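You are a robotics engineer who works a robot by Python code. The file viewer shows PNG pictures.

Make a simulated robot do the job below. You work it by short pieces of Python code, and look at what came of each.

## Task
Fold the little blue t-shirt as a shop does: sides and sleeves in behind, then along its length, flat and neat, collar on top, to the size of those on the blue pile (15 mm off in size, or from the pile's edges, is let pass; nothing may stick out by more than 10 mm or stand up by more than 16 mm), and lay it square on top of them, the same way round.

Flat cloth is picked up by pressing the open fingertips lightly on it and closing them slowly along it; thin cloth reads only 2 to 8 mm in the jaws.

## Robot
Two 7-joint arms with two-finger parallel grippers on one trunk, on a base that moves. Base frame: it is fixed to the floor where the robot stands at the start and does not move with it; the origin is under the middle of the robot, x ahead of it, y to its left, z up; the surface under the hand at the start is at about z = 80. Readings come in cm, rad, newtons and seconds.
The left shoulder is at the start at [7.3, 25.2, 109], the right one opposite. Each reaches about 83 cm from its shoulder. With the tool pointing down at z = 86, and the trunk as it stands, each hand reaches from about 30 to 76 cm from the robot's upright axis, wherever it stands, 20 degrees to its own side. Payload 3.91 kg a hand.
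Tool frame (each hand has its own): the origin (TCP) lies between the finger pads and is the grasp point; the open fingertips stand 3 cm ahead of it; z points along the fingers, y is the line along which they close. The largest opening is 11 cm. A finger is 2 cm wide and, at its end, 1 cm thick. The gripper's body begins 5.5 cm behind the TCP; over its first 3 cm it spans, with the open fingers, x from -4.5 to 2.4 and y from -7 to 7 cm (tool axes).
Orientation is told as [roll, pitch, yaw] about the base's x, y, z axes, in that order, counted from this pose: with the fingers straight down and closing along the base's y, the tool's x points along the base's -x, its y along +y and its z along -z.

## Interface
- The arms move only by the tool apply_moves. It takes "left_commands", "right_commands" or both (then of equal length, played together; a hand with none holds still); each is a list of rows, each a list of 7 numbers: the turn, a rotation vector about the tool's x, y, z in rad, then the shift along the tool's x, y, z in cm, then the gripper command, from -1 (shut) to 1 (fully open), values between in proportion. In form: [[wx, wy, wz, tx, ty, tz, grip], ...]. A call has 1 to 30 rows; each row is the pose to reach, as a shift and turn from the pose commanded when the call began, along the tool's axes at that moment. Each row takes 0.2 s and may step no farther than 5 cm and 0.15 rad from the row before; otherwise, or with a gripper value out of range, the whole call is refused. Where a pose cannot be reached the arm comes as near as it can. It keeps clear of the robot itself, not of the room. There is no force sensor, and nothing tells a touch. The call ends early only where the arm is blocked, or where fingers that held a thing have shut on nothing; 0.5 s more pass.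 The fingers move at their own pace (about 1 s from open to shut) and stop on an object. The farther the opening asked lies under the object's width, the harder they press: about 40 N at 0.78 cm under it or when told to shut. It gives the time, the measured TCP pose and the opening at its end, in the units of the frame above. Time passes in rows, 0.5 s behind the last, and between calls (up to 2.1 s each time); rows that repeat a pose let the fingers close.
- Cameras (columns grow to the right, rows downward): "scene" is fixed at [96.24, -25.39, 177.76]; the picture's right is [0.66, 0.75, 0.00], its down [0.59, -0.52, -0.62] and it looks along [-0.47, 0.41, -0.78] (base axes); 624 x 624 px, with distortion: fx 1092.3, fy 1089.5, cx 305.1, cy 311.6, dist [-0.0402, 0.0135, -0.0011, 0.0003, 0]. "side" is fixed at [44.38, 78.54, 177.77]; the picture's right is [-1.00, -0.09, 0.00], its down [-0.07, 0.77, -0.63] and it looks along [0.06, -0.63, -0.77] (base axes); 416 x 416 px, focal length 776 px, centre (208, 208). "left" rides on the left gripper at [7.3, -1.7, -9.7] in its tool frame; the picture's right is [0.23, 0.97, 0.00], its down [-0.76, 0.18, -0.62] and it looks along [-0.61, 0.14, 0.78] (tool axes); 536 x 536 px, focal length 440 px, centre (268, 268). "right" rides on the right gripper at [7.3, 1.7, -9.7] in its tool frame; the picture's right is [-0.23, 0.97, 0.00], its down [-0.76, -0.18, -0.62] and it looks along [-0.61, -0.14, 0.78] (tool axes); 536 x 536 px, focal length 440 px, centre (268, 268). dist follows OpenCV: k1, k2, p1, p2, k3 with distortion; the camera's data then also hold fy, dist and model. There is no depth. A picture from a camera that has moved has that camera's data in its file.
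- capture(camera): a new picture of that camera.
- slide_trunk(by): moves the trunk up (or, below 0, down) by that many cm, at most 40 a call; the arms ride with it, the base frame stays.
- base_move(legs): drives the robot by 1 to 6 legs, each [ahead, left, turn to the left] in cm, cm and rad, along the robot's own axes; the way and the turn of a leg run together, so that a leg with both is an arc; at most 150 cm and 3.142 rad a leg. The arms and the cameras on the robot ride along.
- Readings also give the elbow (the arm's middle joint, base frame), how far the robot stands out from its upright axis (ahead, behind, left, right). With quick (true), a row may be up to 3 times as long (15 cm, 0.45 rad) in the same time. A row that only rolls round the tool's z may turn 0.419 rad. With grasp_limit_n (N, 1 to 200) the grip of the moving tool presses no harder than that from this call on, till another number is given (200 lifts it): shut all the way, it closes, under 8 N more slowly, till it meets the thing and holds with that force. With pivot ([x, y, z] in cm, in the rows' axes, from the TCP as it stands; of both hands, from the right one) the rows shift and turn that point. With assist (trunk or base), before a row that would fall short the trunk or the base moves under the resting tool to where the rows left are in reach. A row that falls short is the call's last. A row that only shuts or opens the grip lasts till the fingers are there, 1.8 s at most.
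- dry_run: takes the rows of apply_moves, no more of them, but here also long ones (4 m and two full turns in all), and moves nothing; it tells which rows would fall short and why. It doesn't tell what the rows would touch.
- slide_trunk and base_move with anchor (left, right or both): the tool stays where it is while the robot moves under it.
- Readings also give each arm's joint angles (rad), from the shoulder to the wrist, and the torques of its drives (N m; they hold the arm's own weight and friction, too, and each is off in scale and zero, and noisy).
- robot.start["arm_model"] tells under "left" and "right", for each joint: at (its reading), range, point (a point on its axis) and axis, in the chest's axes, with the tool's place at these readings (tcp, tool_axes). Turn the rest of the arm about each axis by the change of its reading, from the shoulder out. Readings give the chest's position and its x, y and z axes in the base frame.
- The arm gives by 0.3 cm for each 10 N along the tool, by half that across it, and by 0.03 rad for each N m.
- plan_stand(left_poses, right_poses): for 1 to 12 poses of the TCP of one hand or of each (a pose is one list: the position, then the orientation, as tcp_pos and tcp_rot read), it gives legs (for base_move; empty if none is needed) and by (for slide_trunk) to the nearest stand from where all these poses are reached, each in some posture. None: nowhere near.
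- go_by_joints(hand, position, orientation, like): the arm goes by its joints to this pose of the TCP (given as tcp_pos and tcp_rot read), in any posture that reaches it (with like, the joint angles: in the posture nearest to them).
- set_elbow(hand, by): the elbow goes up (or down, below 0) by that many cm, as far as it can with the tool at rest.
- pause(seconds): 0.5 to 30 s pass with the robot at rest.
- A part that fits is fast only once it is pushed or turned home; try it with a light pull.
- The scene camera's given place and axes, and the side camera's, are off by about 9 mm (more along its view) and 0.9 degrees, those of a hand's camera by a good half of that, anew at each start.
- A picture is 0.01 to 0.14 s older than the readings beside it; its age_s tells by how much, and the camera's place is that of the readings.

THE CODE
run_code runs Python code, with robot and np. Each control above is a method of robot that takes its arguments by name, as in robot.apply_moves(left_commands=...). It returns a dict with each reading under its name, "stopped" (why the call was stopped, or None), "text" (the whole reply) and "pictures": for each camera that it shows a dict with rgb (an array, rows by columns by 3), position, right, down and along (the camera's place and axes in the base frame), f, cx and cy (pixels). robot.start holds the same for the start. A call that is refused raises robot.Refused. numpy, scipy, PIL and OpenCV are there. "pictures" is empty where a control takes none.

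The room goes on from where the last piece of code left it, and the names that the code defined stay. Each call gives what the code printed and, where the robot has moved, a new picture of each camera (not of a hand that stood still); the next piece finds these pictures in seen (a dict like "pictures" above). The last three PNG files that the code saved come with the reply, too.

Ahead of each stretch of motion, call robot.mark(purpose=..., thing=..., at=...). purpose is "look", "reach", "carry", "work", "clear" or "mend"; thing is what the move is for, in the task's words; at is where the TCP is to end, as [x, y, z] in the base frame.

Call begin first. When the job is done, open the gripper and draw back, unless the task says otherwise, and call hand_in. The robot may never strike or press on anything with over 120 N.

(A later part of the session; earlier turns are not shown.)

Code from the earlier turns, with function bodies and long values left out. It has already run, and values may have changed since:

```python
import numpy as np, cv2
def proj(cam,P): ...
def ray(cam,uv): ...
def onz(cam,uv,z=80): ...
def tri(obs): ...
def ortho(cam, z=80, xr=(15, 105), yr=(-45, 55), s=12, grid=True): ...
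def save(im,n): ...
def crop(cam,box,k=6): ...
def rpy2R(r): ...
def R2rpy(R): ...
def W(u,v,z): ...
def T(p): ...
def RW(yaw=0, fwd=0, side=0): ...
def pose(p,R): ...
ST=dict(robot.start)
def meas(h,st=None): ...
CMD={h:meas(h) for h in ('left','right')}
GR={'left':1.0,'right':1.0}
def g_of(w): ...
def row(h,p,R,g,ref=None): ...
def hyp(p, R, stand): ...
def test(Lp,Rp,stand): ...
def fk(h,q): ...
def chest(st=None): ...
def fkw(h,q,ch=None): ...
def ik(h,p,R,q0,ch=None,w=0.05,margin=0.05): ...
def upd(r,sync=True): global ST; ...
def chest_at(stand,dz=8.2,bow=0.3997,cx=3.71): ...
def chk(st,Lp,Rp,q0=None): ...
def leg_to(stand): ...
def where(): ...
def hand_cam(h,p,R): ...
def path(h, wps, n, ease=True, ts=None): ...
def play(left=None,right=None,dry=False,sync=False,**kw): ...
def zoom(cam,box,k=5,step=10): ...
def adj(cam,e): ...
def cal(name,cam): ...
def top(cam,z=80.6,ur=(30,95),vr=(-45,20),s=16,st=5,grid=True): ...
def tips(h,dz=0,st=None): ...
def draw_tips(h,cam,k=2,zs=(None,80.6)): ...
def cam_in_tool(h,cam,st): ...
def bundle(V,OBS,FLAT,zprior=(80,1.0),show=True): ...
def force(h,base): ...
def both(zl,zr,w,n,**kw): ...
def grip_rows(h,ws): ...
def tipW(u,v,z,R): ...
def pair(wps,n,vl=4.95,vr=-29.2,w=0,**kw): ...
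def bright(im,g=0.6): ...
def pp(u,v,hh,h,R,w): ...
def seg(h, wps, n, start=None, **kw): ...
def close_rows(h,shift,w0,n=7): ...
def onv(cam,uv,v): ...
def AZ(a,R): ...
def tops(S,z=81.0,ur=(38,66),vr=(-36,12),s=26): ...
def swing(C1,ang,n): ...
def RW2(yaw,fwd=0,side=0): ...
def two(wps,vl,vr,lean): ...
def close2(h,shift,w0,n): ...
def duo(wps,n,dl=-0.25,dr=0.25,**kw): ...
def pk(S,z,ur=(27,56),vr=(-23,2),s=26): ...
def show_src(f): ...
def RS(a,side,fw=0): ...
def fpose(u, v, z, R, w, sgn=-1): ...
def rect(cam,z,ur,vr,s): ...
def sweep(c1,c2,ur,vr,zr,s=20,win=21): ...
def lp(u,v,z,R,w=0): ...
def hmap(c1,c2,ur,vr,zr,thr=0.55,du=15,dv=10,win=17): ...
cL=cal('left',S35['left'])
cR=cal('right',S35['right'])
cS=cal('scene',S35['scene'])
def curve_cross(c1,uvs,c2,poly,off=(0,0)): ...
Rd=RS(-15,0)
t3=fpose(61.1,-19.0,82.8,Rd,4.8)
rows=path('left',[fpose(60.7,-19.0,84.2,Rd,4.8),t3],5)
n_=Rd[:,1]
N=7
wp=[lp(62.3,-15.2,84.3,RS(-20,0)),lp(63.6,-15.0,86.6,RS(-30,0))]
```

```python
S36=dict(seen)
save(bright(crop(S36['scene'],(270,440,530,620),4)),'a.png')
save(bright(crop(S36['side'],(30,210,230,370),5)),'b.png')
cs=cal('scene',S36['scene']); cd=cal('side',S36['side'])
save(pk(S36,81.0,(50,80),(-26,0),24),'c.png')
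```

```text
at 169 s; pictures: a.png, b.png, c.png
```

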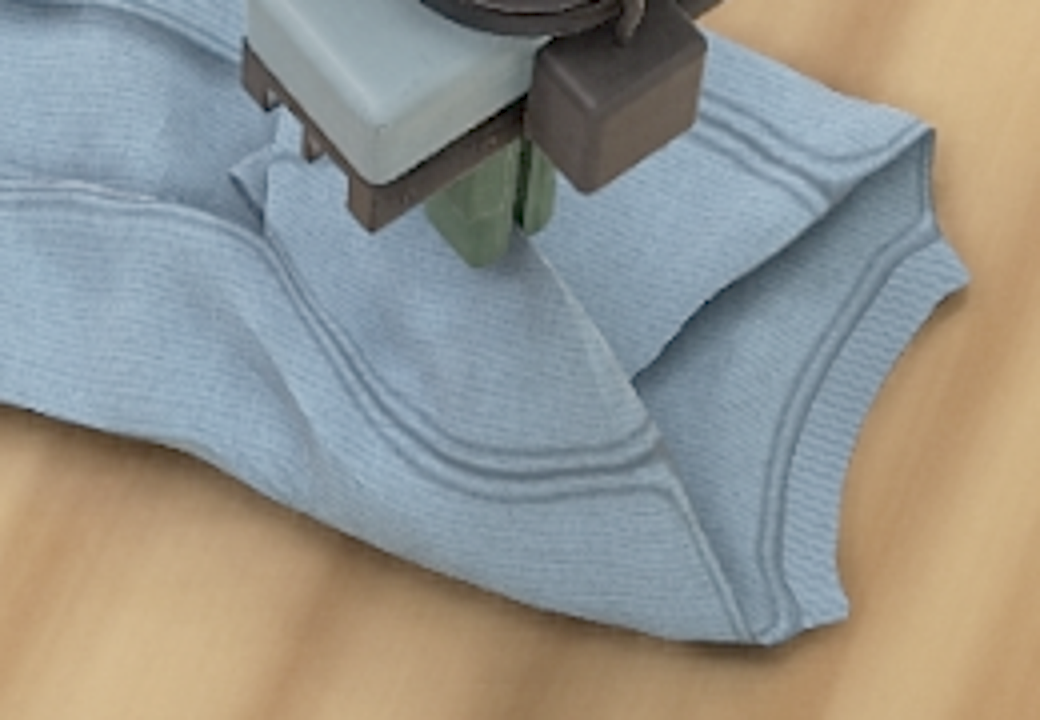

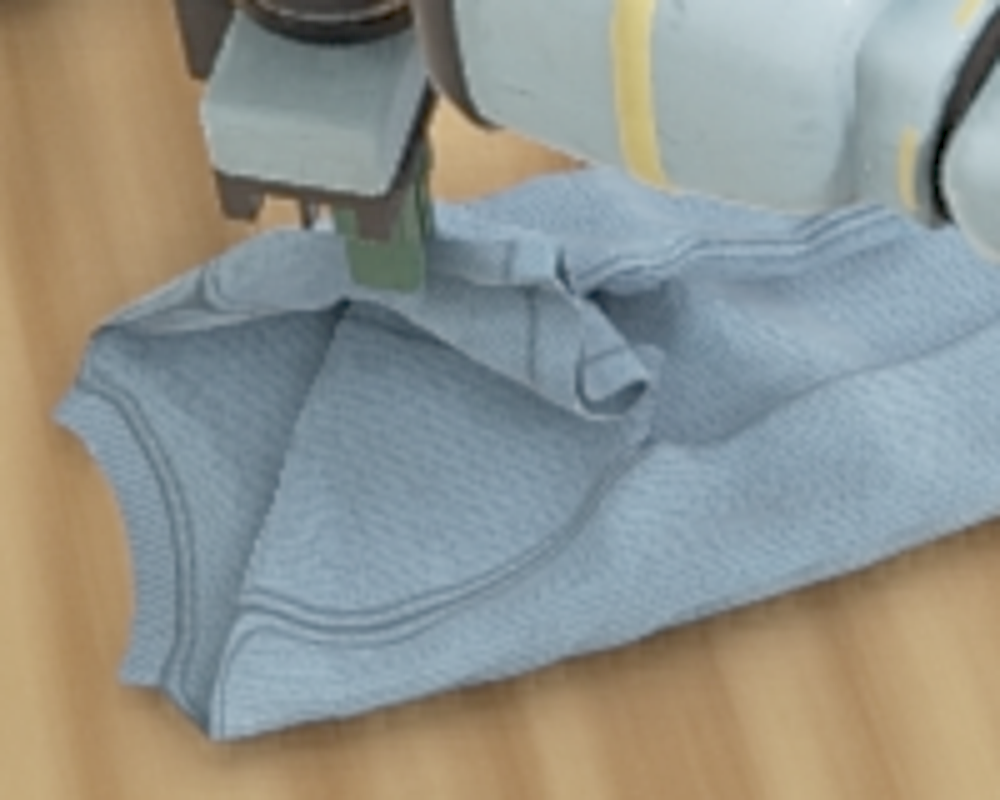

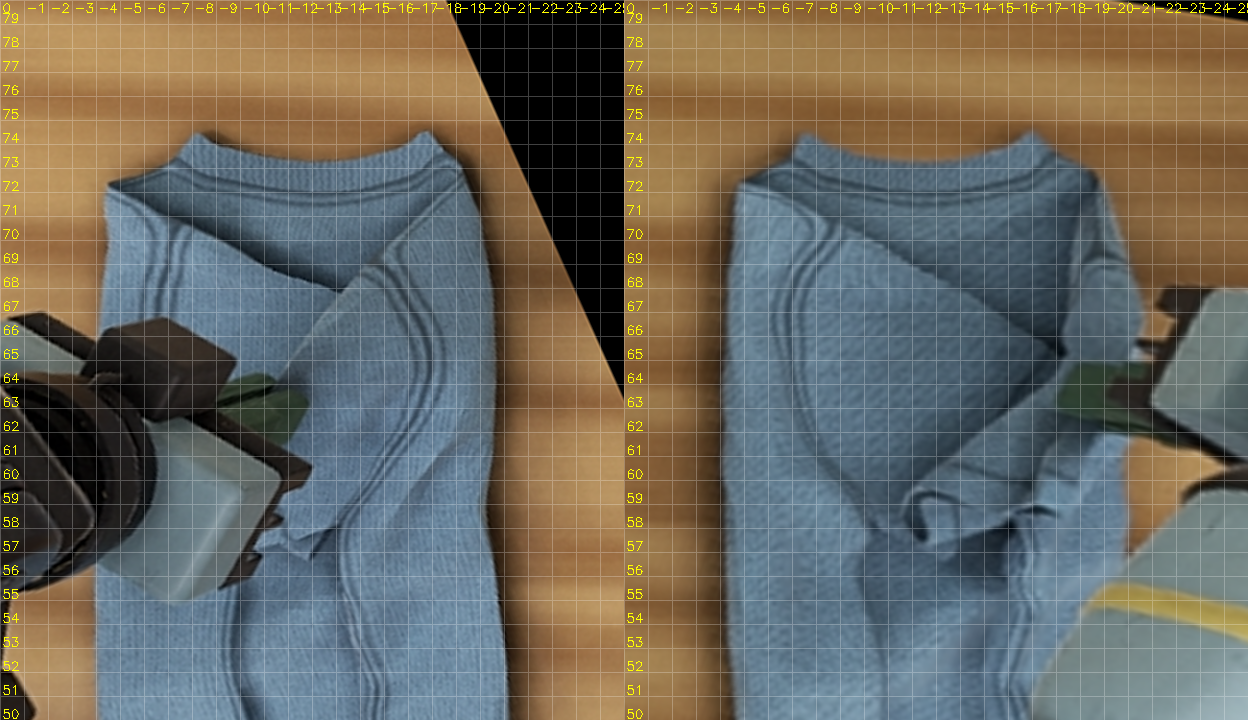

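```python
wp=[lp(65.2,-18.3,87.8,RW(-33,5,-3)),lp(66.0,-22.0,87.3,RW(-35,8,-8))]
l=path('left',wp,7); play(l,dry=True)
q0={h:np.array(ST[h+'_joint angles']) for h in ('left','right')}
q=q0['left']
for p,R,g in l:
    q,e,er=ik('left',p,R,q); print(q.round(2),round(e,2))
```

```text
every row is in reach
[ 1.72 -0.13 -1.38  0.83  1.23 -1.55  0.4 ] 0.0
[ 1.73 -0.15 -1.38  0.81  1.22 -1.53  0.39] 0.0
[ 1.74 -0.18 -1.38  0.78  1.21 -1.49  0.37] 0.0
[ 1.74 -0.2  -1.38  0.76  1.2  -1.46  0.36] 0.0
[ 1.74 -0.22 -1.37  0.73  1.2  -1.42  0.34] 0.0
[ 1.73 -0.24 -1.37  0.7   1.19 -1.38  0.33] 0.0
[ 1.73 -0.26 -1.37  0.68  1.19 -1.36  0.32] 0.0
at 169 s; pictures: scene, side
```

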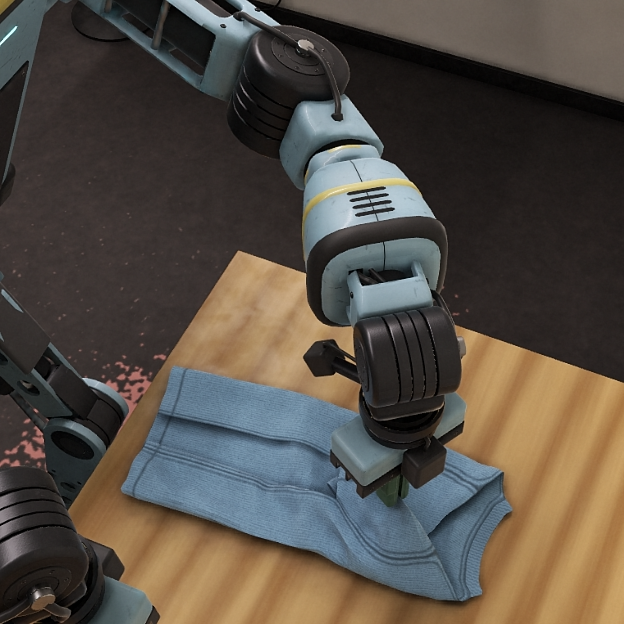

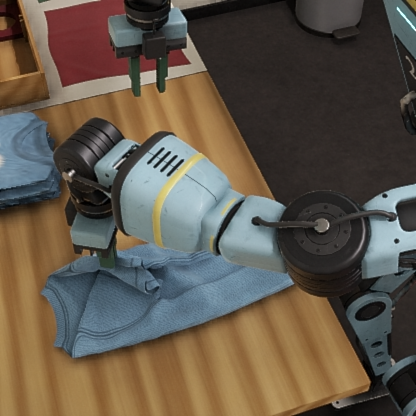

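```python
robot.mark(purpose='mend',thing='sleeve and right shoulder of the blue t-shirt',at=[float(x) for x in wp[-1][0]])
r=play(l); where()
S37={k:robot.capture(camera=k)['pictures'][k] for k in ['scene','side','left']}
save(bright(crop(S37['scene'],(270,440,530,620),4)),'a.png')
save(bright(crop(S37['side'],(30,190,230,370),5)),'b.png')
```

```text
stand [  6.1 -10.1] 0.4
left [ 65.66 -21.61  90.18] cmd [ 65.58 -21.59  90.24] z-axis [ 0.14 -0.14 -0.98] w 0.24 q [1.717, -0.264, -1.349, 0.674, 1.166, -1.358, 0.314] tq [27.83, -1.36, 3.62, 4.78, 0.08, 0.29, -0.09]
right [ 50.08 -40.96  96.96] cmd [ 50. -41.  97.] z-axis [ 0.09  0.09 -0.99] w 2.97 q [1.758, 1.169, -1.375, 2.079, 1.485, -1.489, -0.67] tq [12.47, 2.04, 5.71, 2.8, 0.11, -0.42, -0.1]
at 172 s; pictures: scene, left, side, a.png, b.png
```

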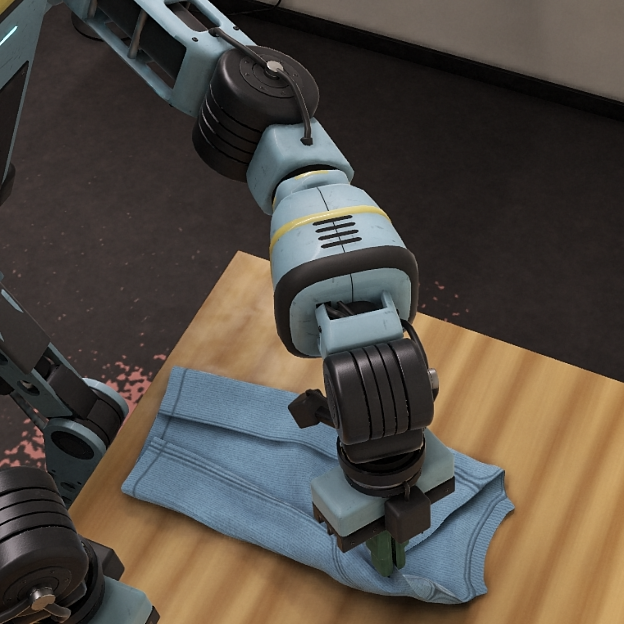

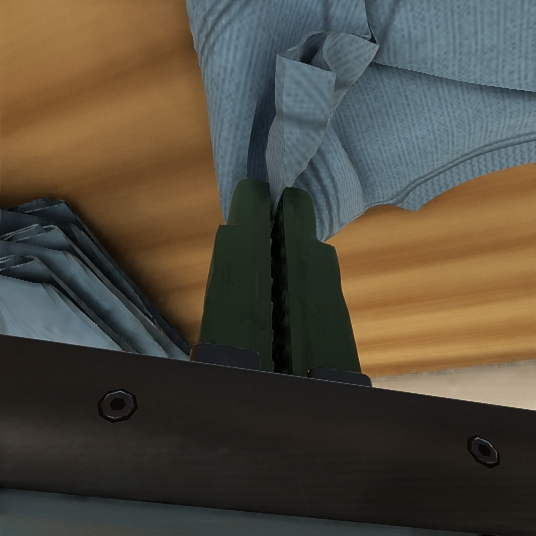

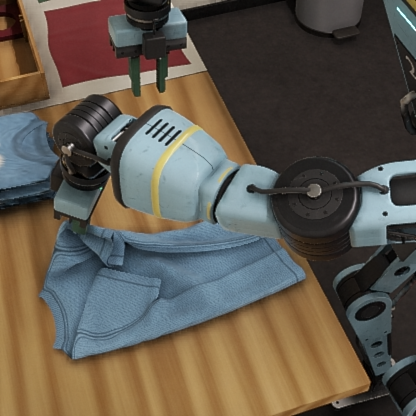

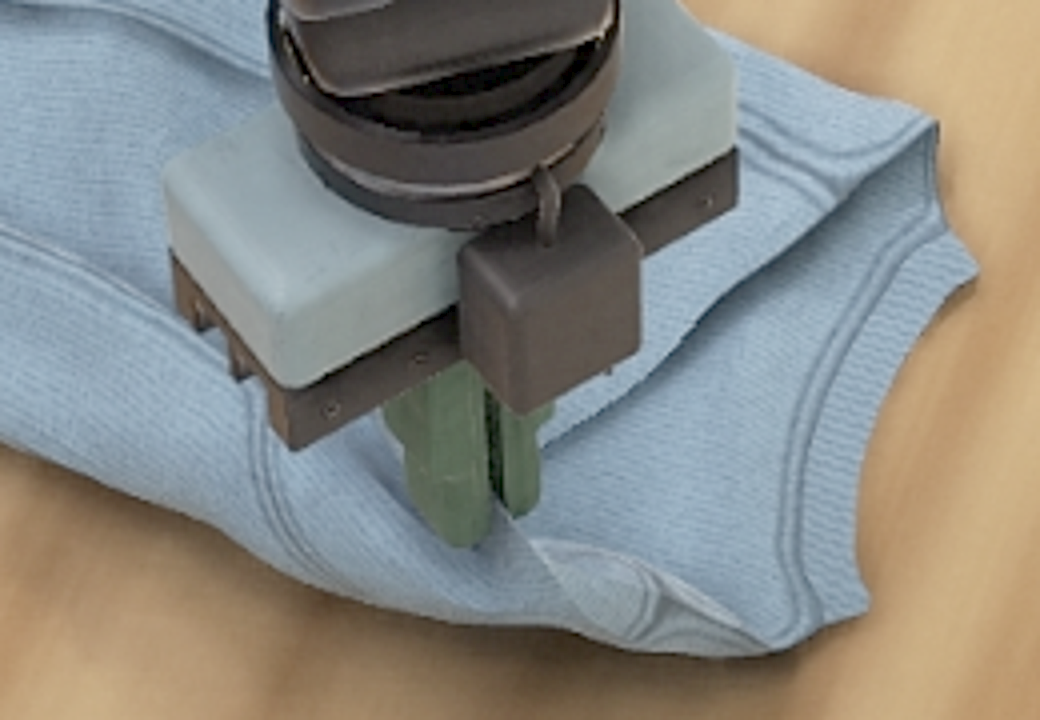

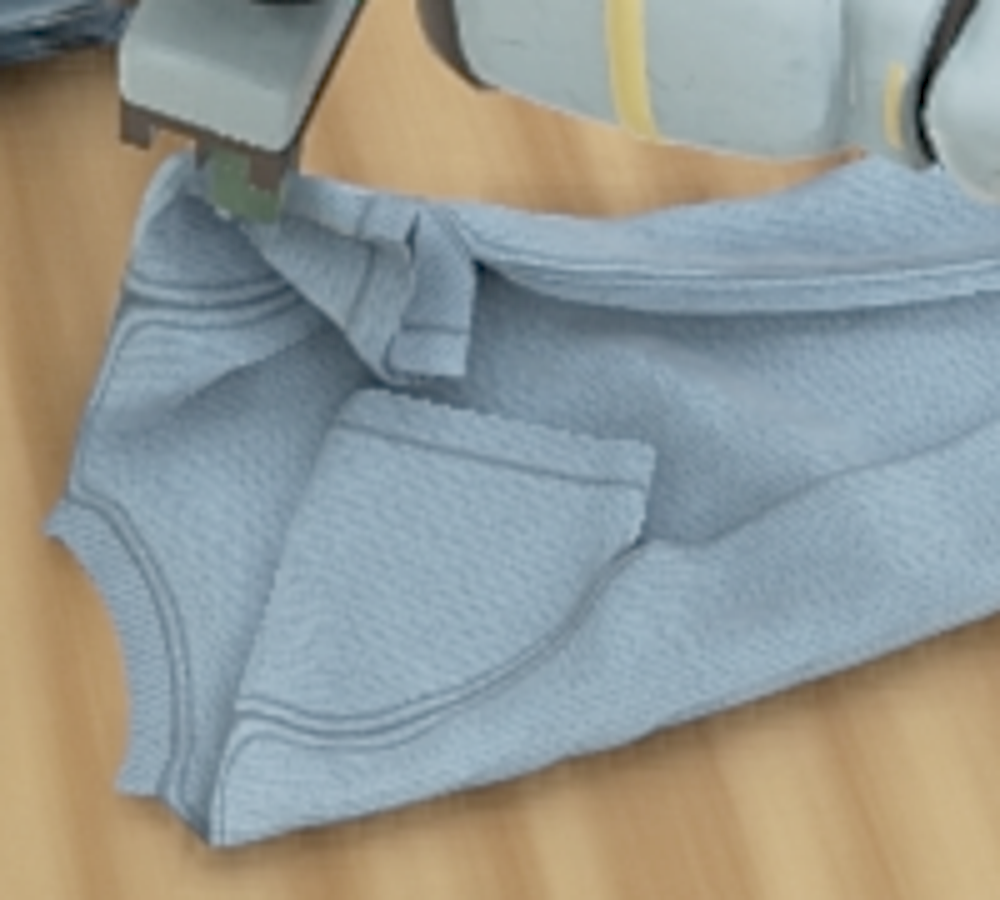

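```python
wp=[lp(66.3,-19.0,87.0,RW(-54,7,0)),lp(66.4,-14.8,84.8,RW(-70,3,4))]
l=path('left',wp,8)
t=robot.dry_run(left_commands=[row('left',*x) for x in l])['text']; print(t)
if 'every row' in t:
    robot.mark(purpose='mend',thing='sleeve of the blue t-shirt',at=[float(x) for x in wp[-1][0]])
    r=play(l); where()
    S38={k:robot.capture(camera=k)['pictures'][k] for k in ['scene','side','left']}
    save(bright(crop(S38['scene'],(270,440,530,620),4)),'a.png')
    save(bright(crop(S38['side'],(30,190,230,370),5)),'b.png')
```

```text
every row is in reach
stand [  6.1 -10.1] 0.4
left [ 66.29 -14.99  87.77] cmd [ 66.24 -15.01  87.79] z-axis [ 0.06  0.07 -1.  ] w 0.24 q [1.726, -0.265, -1.417, 0.539, 1.173, -1.492, -0.419] tq [27.8, -2.66, 2.77, 3.41, -0.04, 0.06, -0.08]
right [ 50.08 -40.96  96.97] cmd [ 50. -41.  97.] z-axis [ 0.09  0.09 -0.99] w 2.97 q [1.758, 1.169, -1.375, 2.079, 1.485, -1.489, -0.67] tq [11.88, 1.92, 5.41, 2.22, 0.18, -0.42, -0.11]
at 175 s; pictures: scene, left, side, a.png, b.png
```

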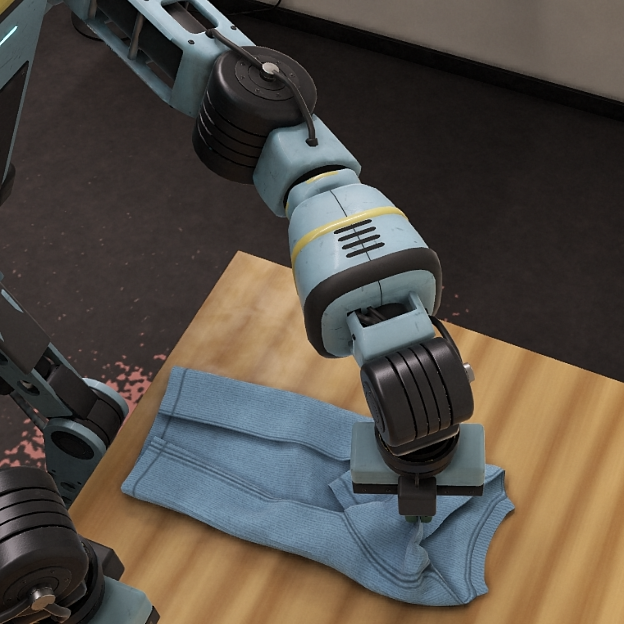

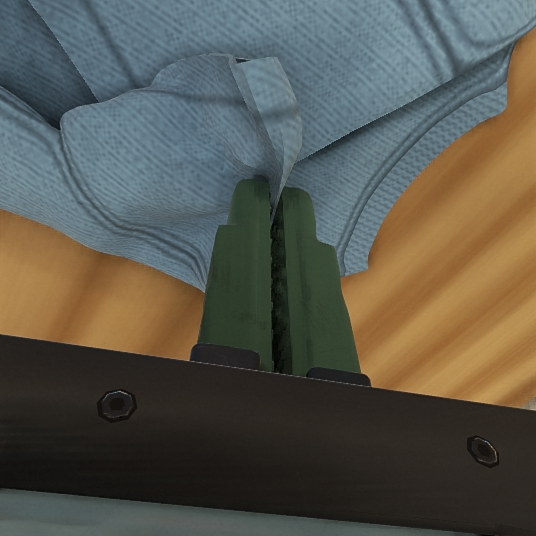

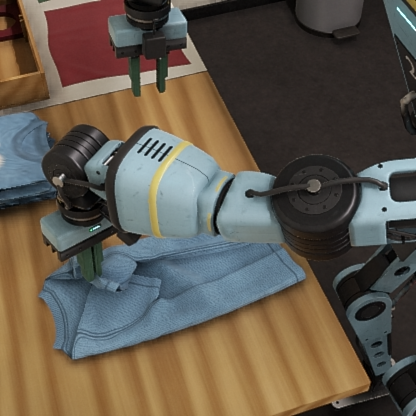

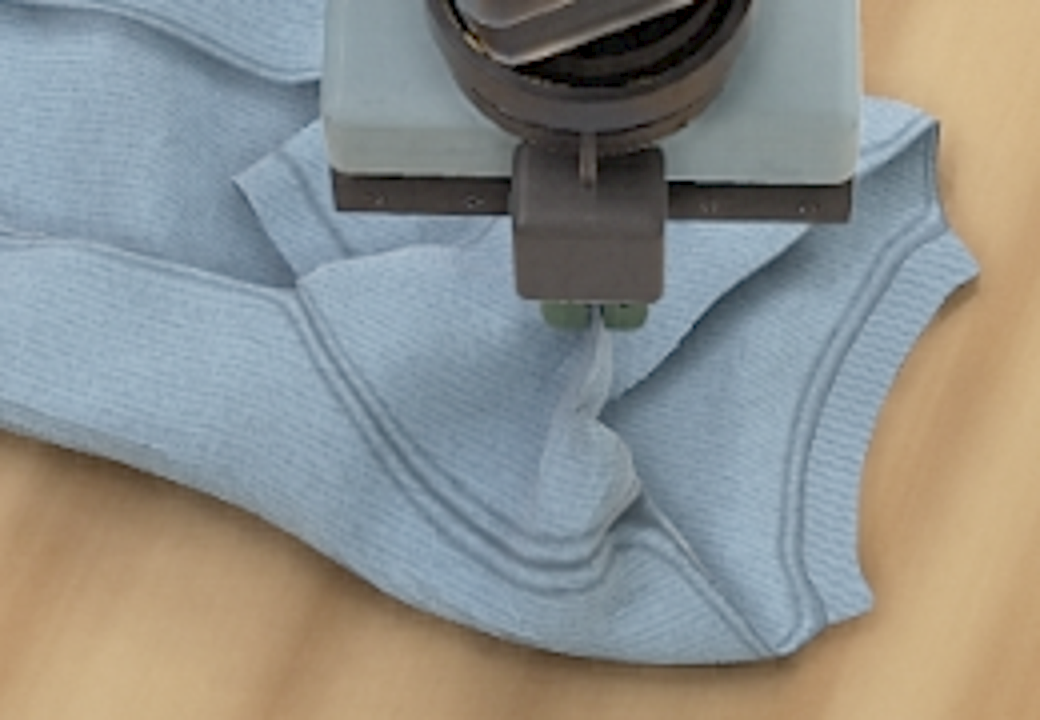

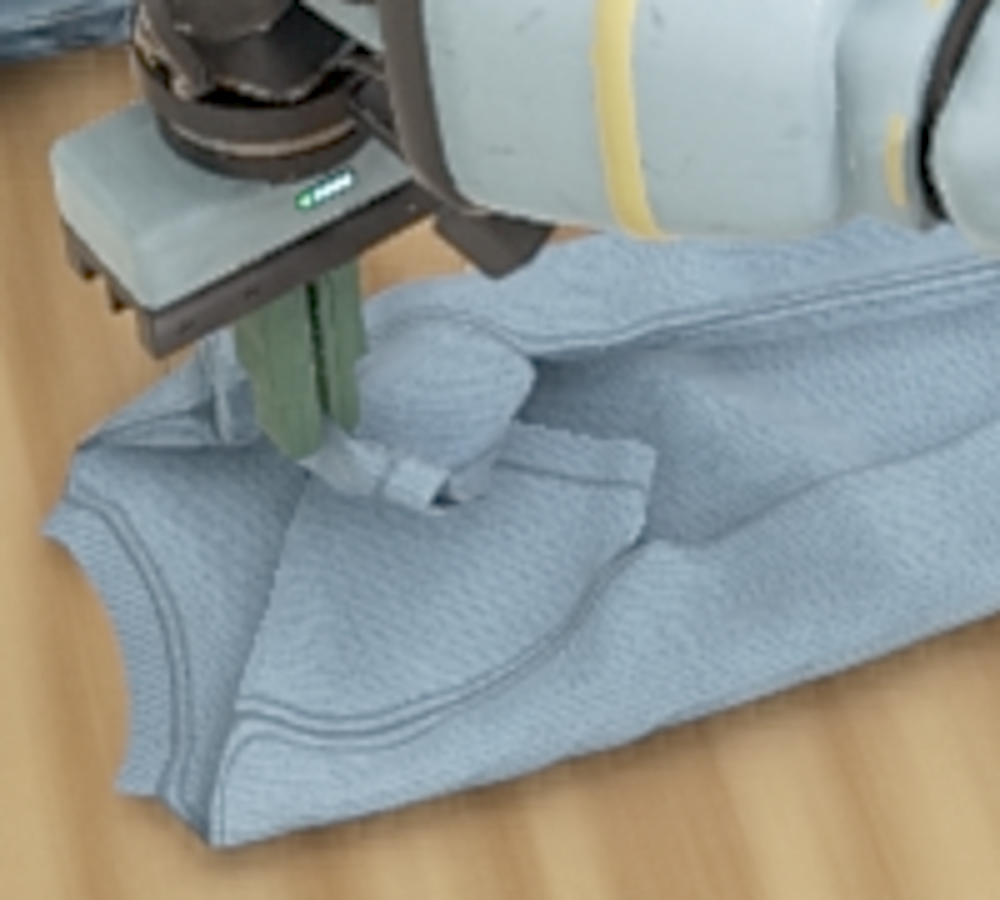

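```python
save(bright(zoom(S38['left'],(20,10,330,260),3)),'a.png')
save(pk(S38,81.0,(33,80),(-26,2),20),'b.png')
cs=cal('scene',S38['scene']); cd=cal('side',S38['side']); cL=cal('left',S38['left'])
for nm,ob in {'armpit':[(cs,(344.5,512)),(cd,(136,261)),(cL,(60,128))],'armhole top':[(cs,(428,566)),(cd,(75,278))],'shoulder fold':[(cs,(465,603)),(cd,(46,280))]}.items():
    P,e=tri(ob); print(nm,T(P).round(1),np.round(e,2))
```

```text
armpit [ 59.8 -16.3  83.4] [0.11 0.09 0.15]
armhole top [ 69.1 -17.5  81.7] [0.04 0.04]
shoulder fold [ 73.3 -19.2  80.8] [0.04 0.04]
at 175 s; pictures: a.png, b.png
```

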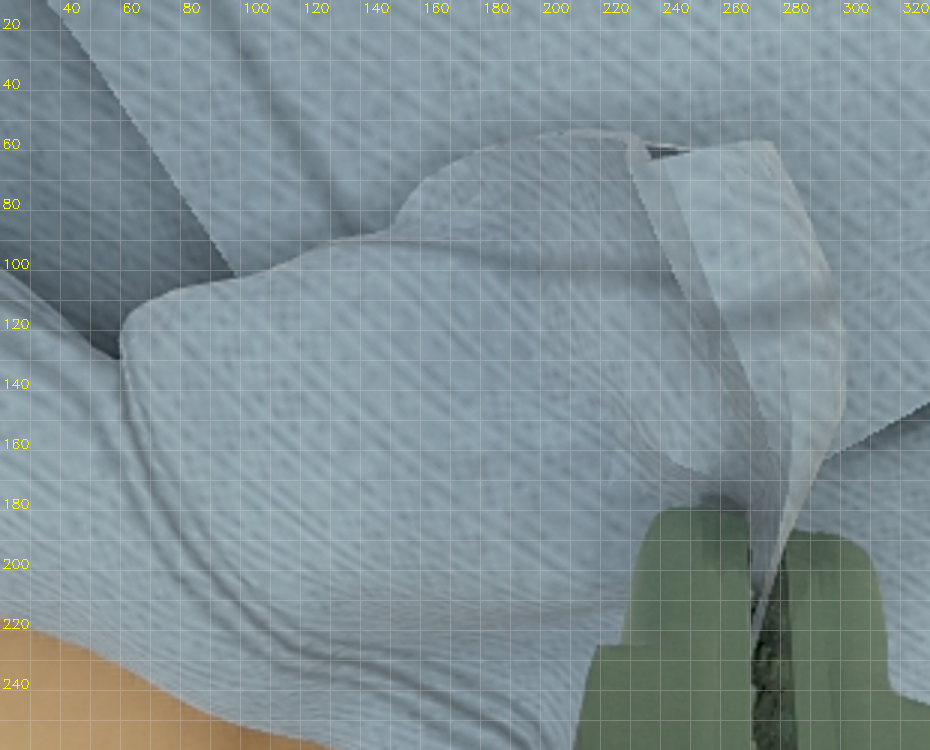

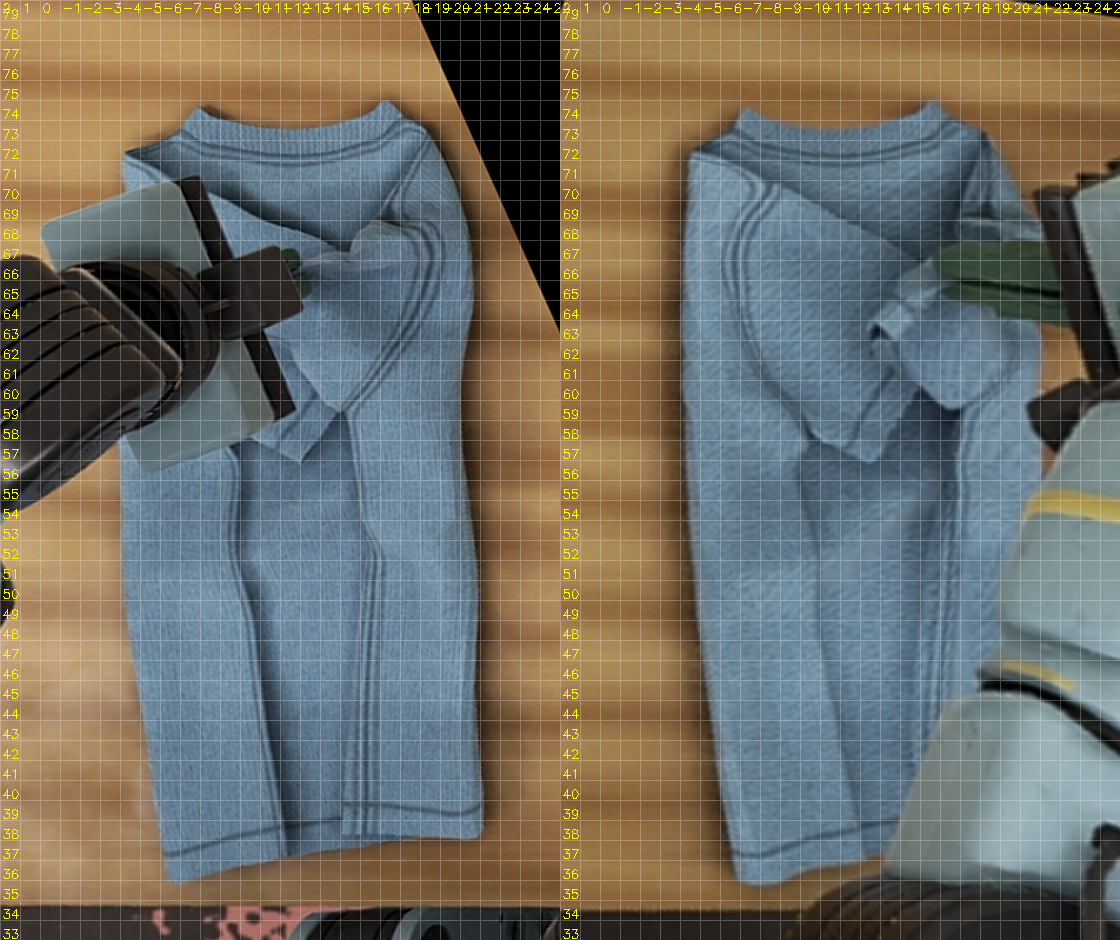

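```python
Rr=RW2(90,0,12)
wr=[pp(45,-26,7,'right',RW2(90,2,10),0.5),pp(43.5,-18.3,2.0,'right',Rr,0),pp(43.5,-18.3,0.1,'right',Rr,0)]
rr=path('right',wr,12)
l=path('left',[lp(66.9,-13.6,86.0,RW(-74,4,3))],12)
t=play(l,rr,dry=True)
q=np.array(ST['right_joint angles'])
for p,R,g in rr[3::4]:
    q,e,er=ik('right',p,R,q); print(q.round(2),round(e,2),[T(x).round(0) for x in fkw('right',q)[2][3:]])
print([T(x).round(0) for x in fkw('left',np.array(ST['left_joint angles']))[2][3:]])
```

```text
every row is in reach
[ 1.7   1.05 -1.41  2.19  1.42 -1.44 -0.44] 0.0 [array([ 30., -63., 113.]), array([ 37., -55., 113.]), array([ 46., -36., 113.]), array([ 46., -35., 107.])]
[ 1.59  0.79 -1.47  2.19  1.27 -1.4  -0.19] 0.0 [array([ 35., -57., 108.]), array([ 40., -48., 108.]), array([ 44., -27., 108.]), array([ 44., -26., 102.])]
[ 1.49  0.64 -1.54  2.08  1.14 -1.33 -0.13] 0.0 [array([ 37., -53., 105.]), array([ 41., -44., 103.]), array([ 44., -23., 102.]), array([ 43., -22.,  97.])]
[array([ 42.,   3., 110.]), array([ 51.,  -1., 109.]), array([ 65., -16., 107.]), array([ 66., -16., 101.])]
at 175 s; pictures: scene, side
```

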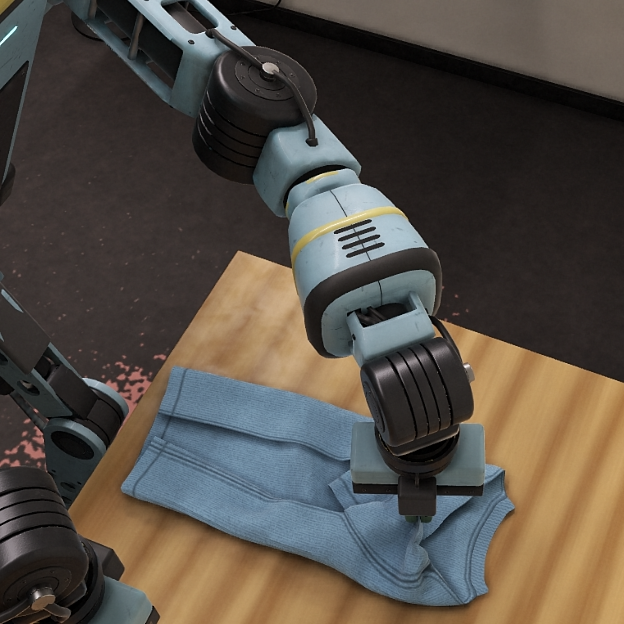

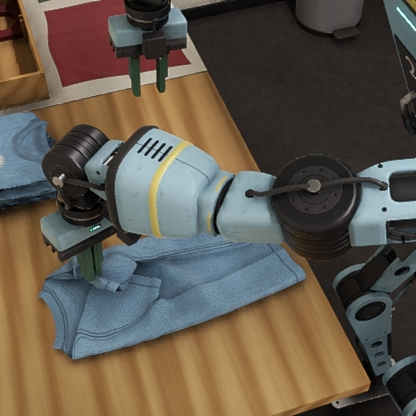

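```python
wr=[pp(45,-26,7,'right',RW2(90,2,10),0.5),pp(43.5,-18.3,2.0,'right',Rr,0),pp(43.5,-18.3,0.25,'right',Rr,0)]
robot.mark(purpose='mend',thing='hem end of the blue t-shirt',at=[float(x) for x in pp(41,-18.3,0.25,'right',Rr,0)[0]])
rr=path('right',wr,12); rr+=seg('right',[pp(41.0,-18.2,0.25,'right',Rr,0)],6,start=rr[-1])
l=[(CMD['left'][0],CMD['left'][1],GR['left'])]*12+path('left',[lp(66.9,-13.6,86.0,RW(-74,4,3))],6)
B=dict(ST)
r=play(l,rr); where(); print(force('right',B))
S39={k:robot.capture(camera=k)['pictures'][k] for k in ['scene','side','left']}
save(bright(crop(S39['side'],(30,190,230,370),5)),'b.png')
```

```text
stand [  6.1 -10.1] 0.4
left [ 66.77 -13.76  88.96] cmd [ 66.69 -13.76  88.99] z-axis [ 0.07  0.05 -1.  ] w 0.24 q [1.756, -0.183, -1.457, 0.66, 1.237, -1.492, -0.447] tq [29.14, -0.92, 3.39, 2.6, -0.14, -0.02, 0.0]
right [ 41.17 -18.8   83.69] cmd [ 41.   -18.82  83.68] z-axis [ 0.    0.21 -0.98] w 0.0 q [1.492, 0.654, -1.564, 2.159, 1.107, -1.332, -0.059] tq [11.66, 1.21, 3.03, 4.94, 0.53, -0.5, -0.11]
(array([ 4.6,  0.3, -0.6]), np.float64(1.8))
at 179 s; pictures: scene, right, left, side, b.png
```

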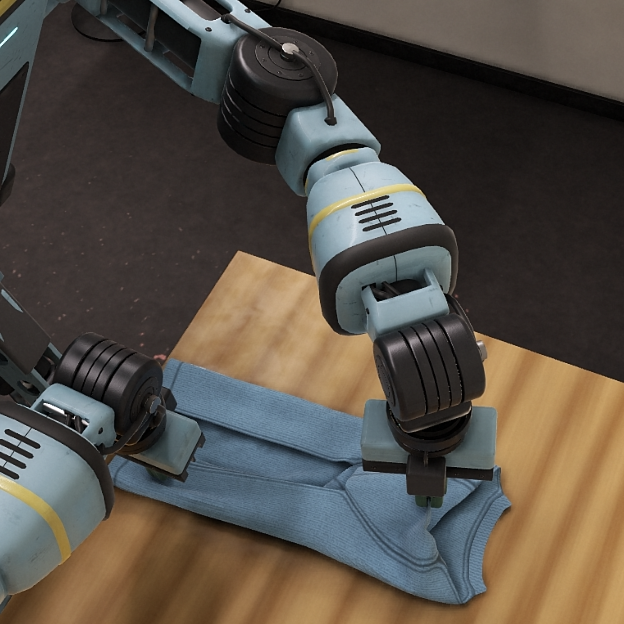

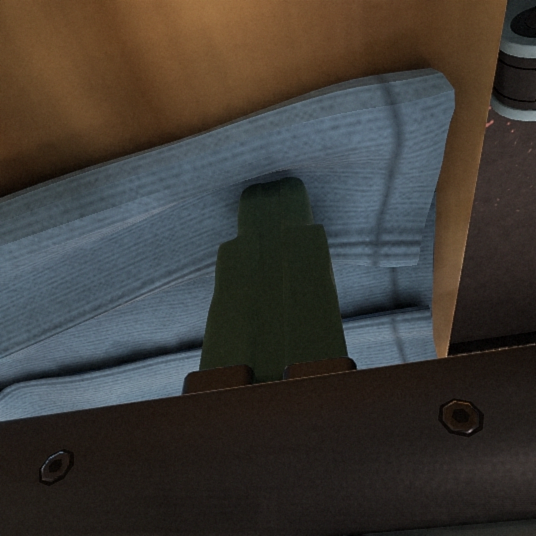

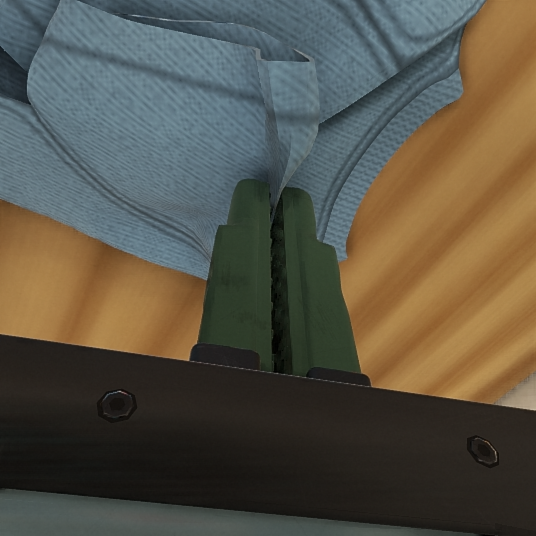

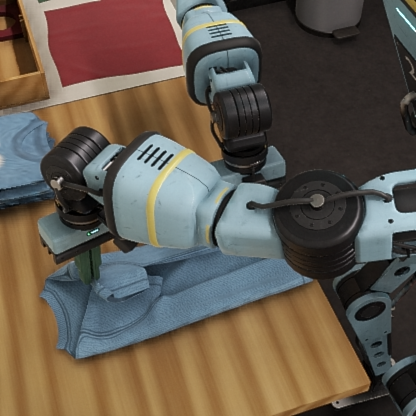

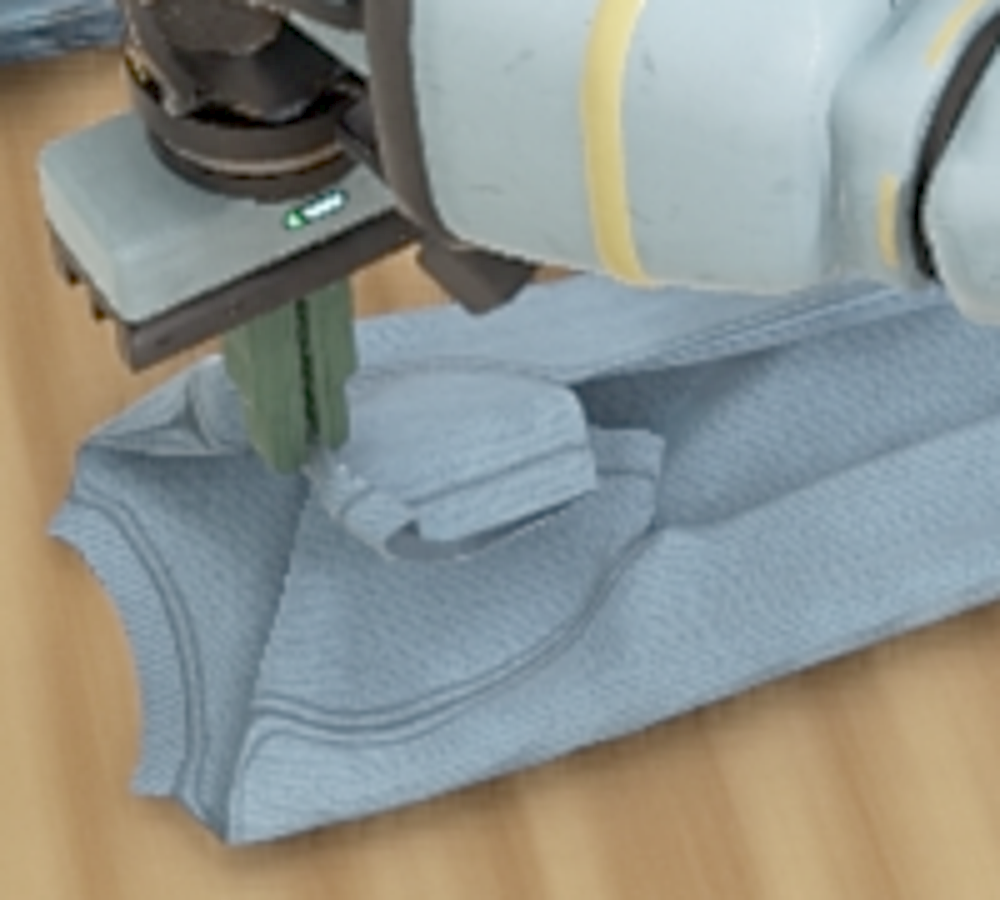

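```python
wp=[lp(67.2,-12.6,84.3,RW(-72,3,0)),lp(67.5,-13.2,81.5,RW(-70,3,-4))]
l=path('left',wp,8)
t=robot.dry_run(left_commands=[row('left',*x) for x in l])['text']; print(t)
if 'every row' in t:
    robot.mark(purpose='mend',thing='sleeve of the blue t-shirt',at=[float(x) for x in wp[-1][0]])
    r=play(l); where()
    S40={k:robot.capture(camera=k)['pictures'][k] for k in ['scene','side','left']}
    save(pk(S40,81.0,(31,80),(-26,2),20),'a.png')
    save(bright(crop(S40['side'],(30,190,230,370),5)),'b.png')
```

```text
every row is in reach
stand [  6.1 -10.1] 0.4
left [ 67.37 -12.97  84.46] cmd [ 67.34 -12.99  84.49] z-axis [ 0.05 -0.07 -1.  ] w 0.24 q [1.667, -0.14, -1.407, 0.639, 1.239, -1.36, -0.449] tq [28.45, -1.28, 3.5, 3.95, -0.03, 0.32, 0.08]
right [ 41.18 -18.79  83.69] cmd [ 41.   -18.82  83.68] z-axis [ 0.    0.21 -0.98] w 0.0 q [1.492, 0.654, -1.564, 2.159, 1.107, -1.332, -0.059] tq [11.38, 0.45, 3.63, 5.22, 0.5, -0.46, -0.07]
at 181 s; pictures: scene, left, side, a.png, b.png
```

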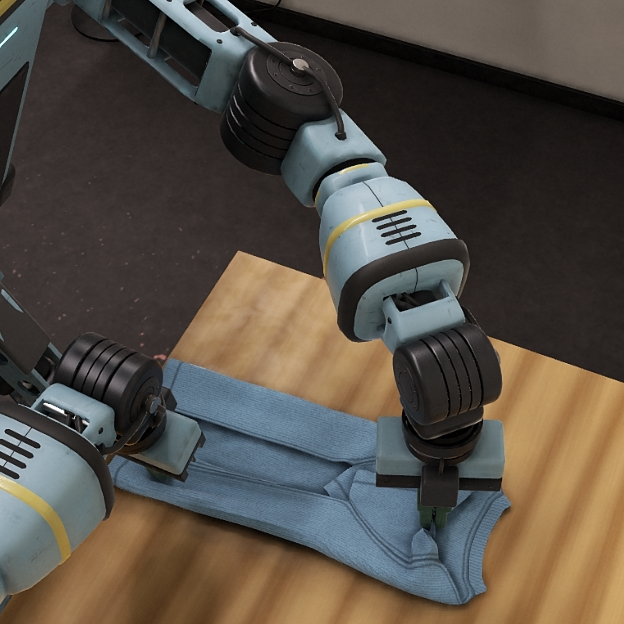

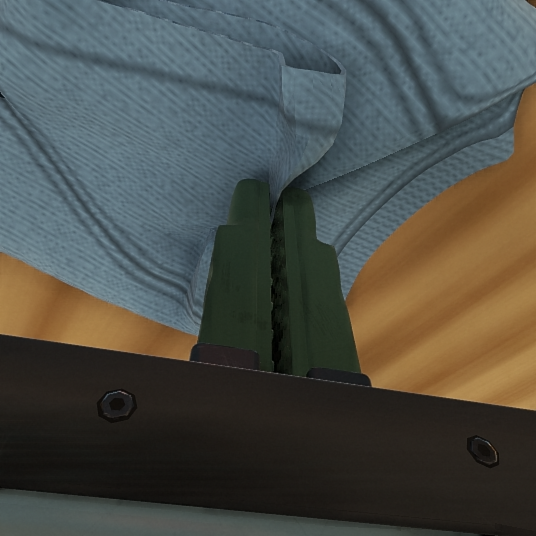

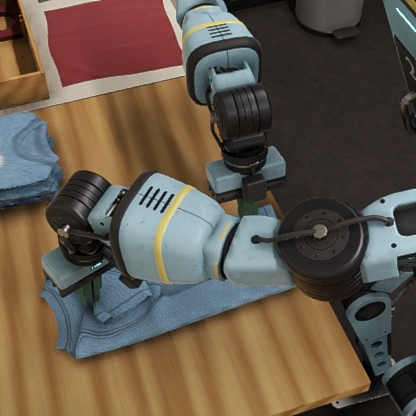

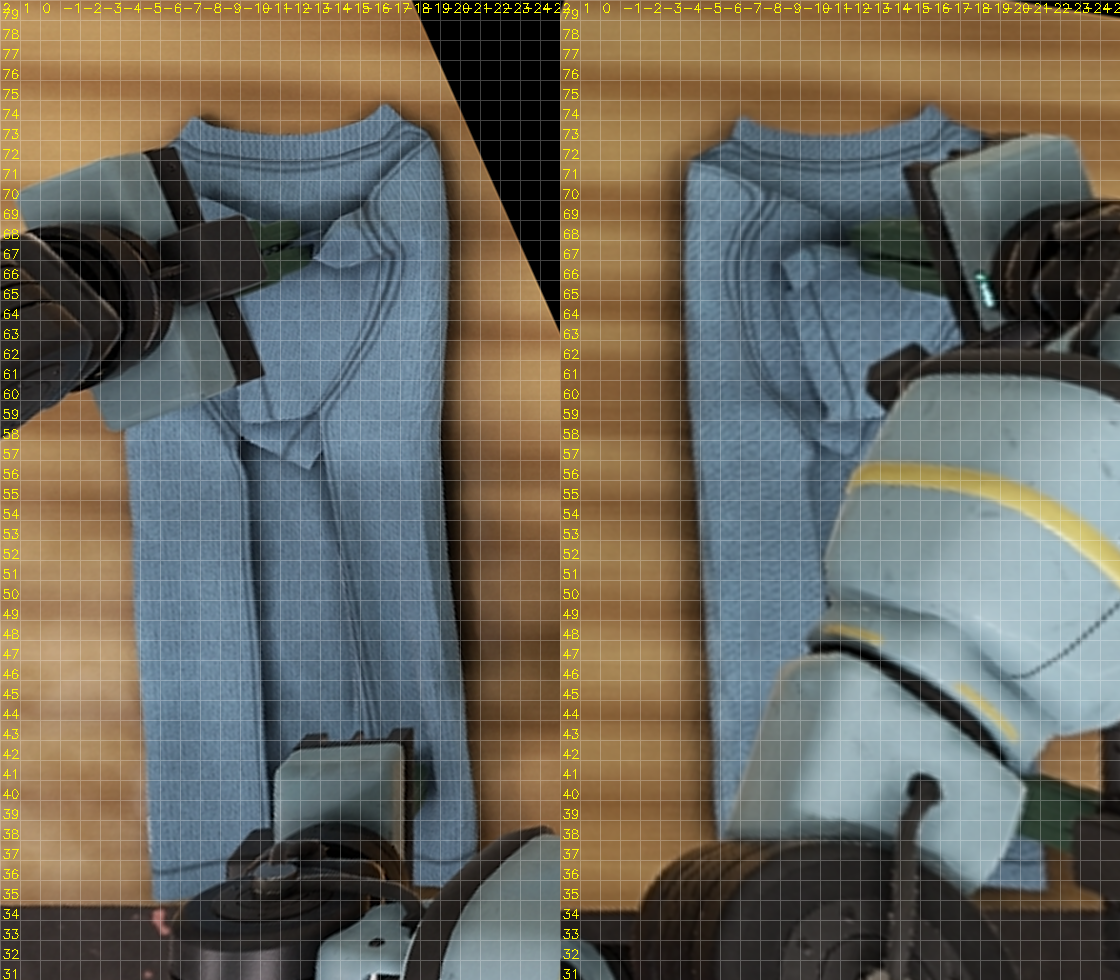

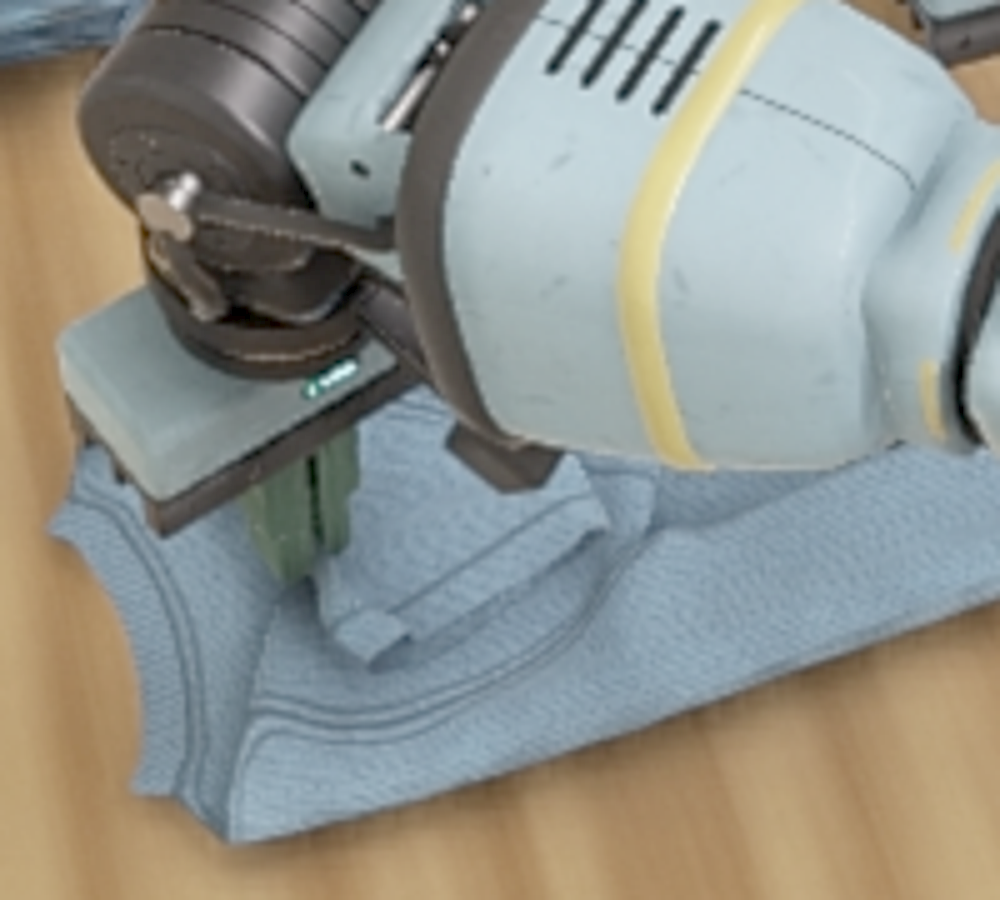

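```python
Re=RW(-70,3,-4)
p1=lp(67.4,-14.2,81.4,Re)
rows=path('left',[p1],3)
for w,dz in ((1.3,0),(2.4,0.1),(3.2,0.7)):
    rows.append((p1[0]+Re[:,1]*(w-0.24)/2*0.85+np.array([0,0,dz]),Re,g_of(w)))
rows+=seg('left',[lp(67.5,-12.8,85.5,RW(-74,6,-5),3.2),lp(64.5,-10.5,88.5,RW(-82,8,-8),3.2)],6,start=rows[-1])
t=robot.dry_run(left_commands=[row('left',*x) for x in rows])['text']; print(t)
if 'every row' in t:
    robot.mark(purpose='clear',thing='sleeve of the blue t-shirt',at=[float(x) for x in rows[-1][0]])
    r=play(rows); where()
    S41={k:robot.capture(camera=k)['pictures'][k] for k in ['scene','side','left']}
    save(pk(S41,81.0,(31,80),(-26,2),20),'a.png')
    save(bright(crop(S41['scene'],(270,420,530,620),4)),'b.png')
```

```text
every row is in reach
stand [  6.1 -10.1] 0.4
left [ 64.18 -10.16  91.43] cmd [ 64.08 -10.09  91.44] z-axis [ 0.14 -0.14 -0.98] w 3.15 q [1.71, 0.168, -1.389, 1.246, 1.236, -1.422, -0.368] tq [28.03, -0.53, 5.13, 3.21, 0.04, 0.06, -0.03]
right [ 41.14 -18.82  83.69] cmd [ 41.   -18.82  83.68] z-axis [ 0.    0.21 -0.98] w 0.0 q [1.491, 0.654, -1.566, 2.157, 1.107, -1.33, -0.061] tq [12.08, 0.19, 3.54, 4.88, 0.31, -0.58, -0.09]
at 184 s; pictures: scene, left, side, a.png, b.png
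```

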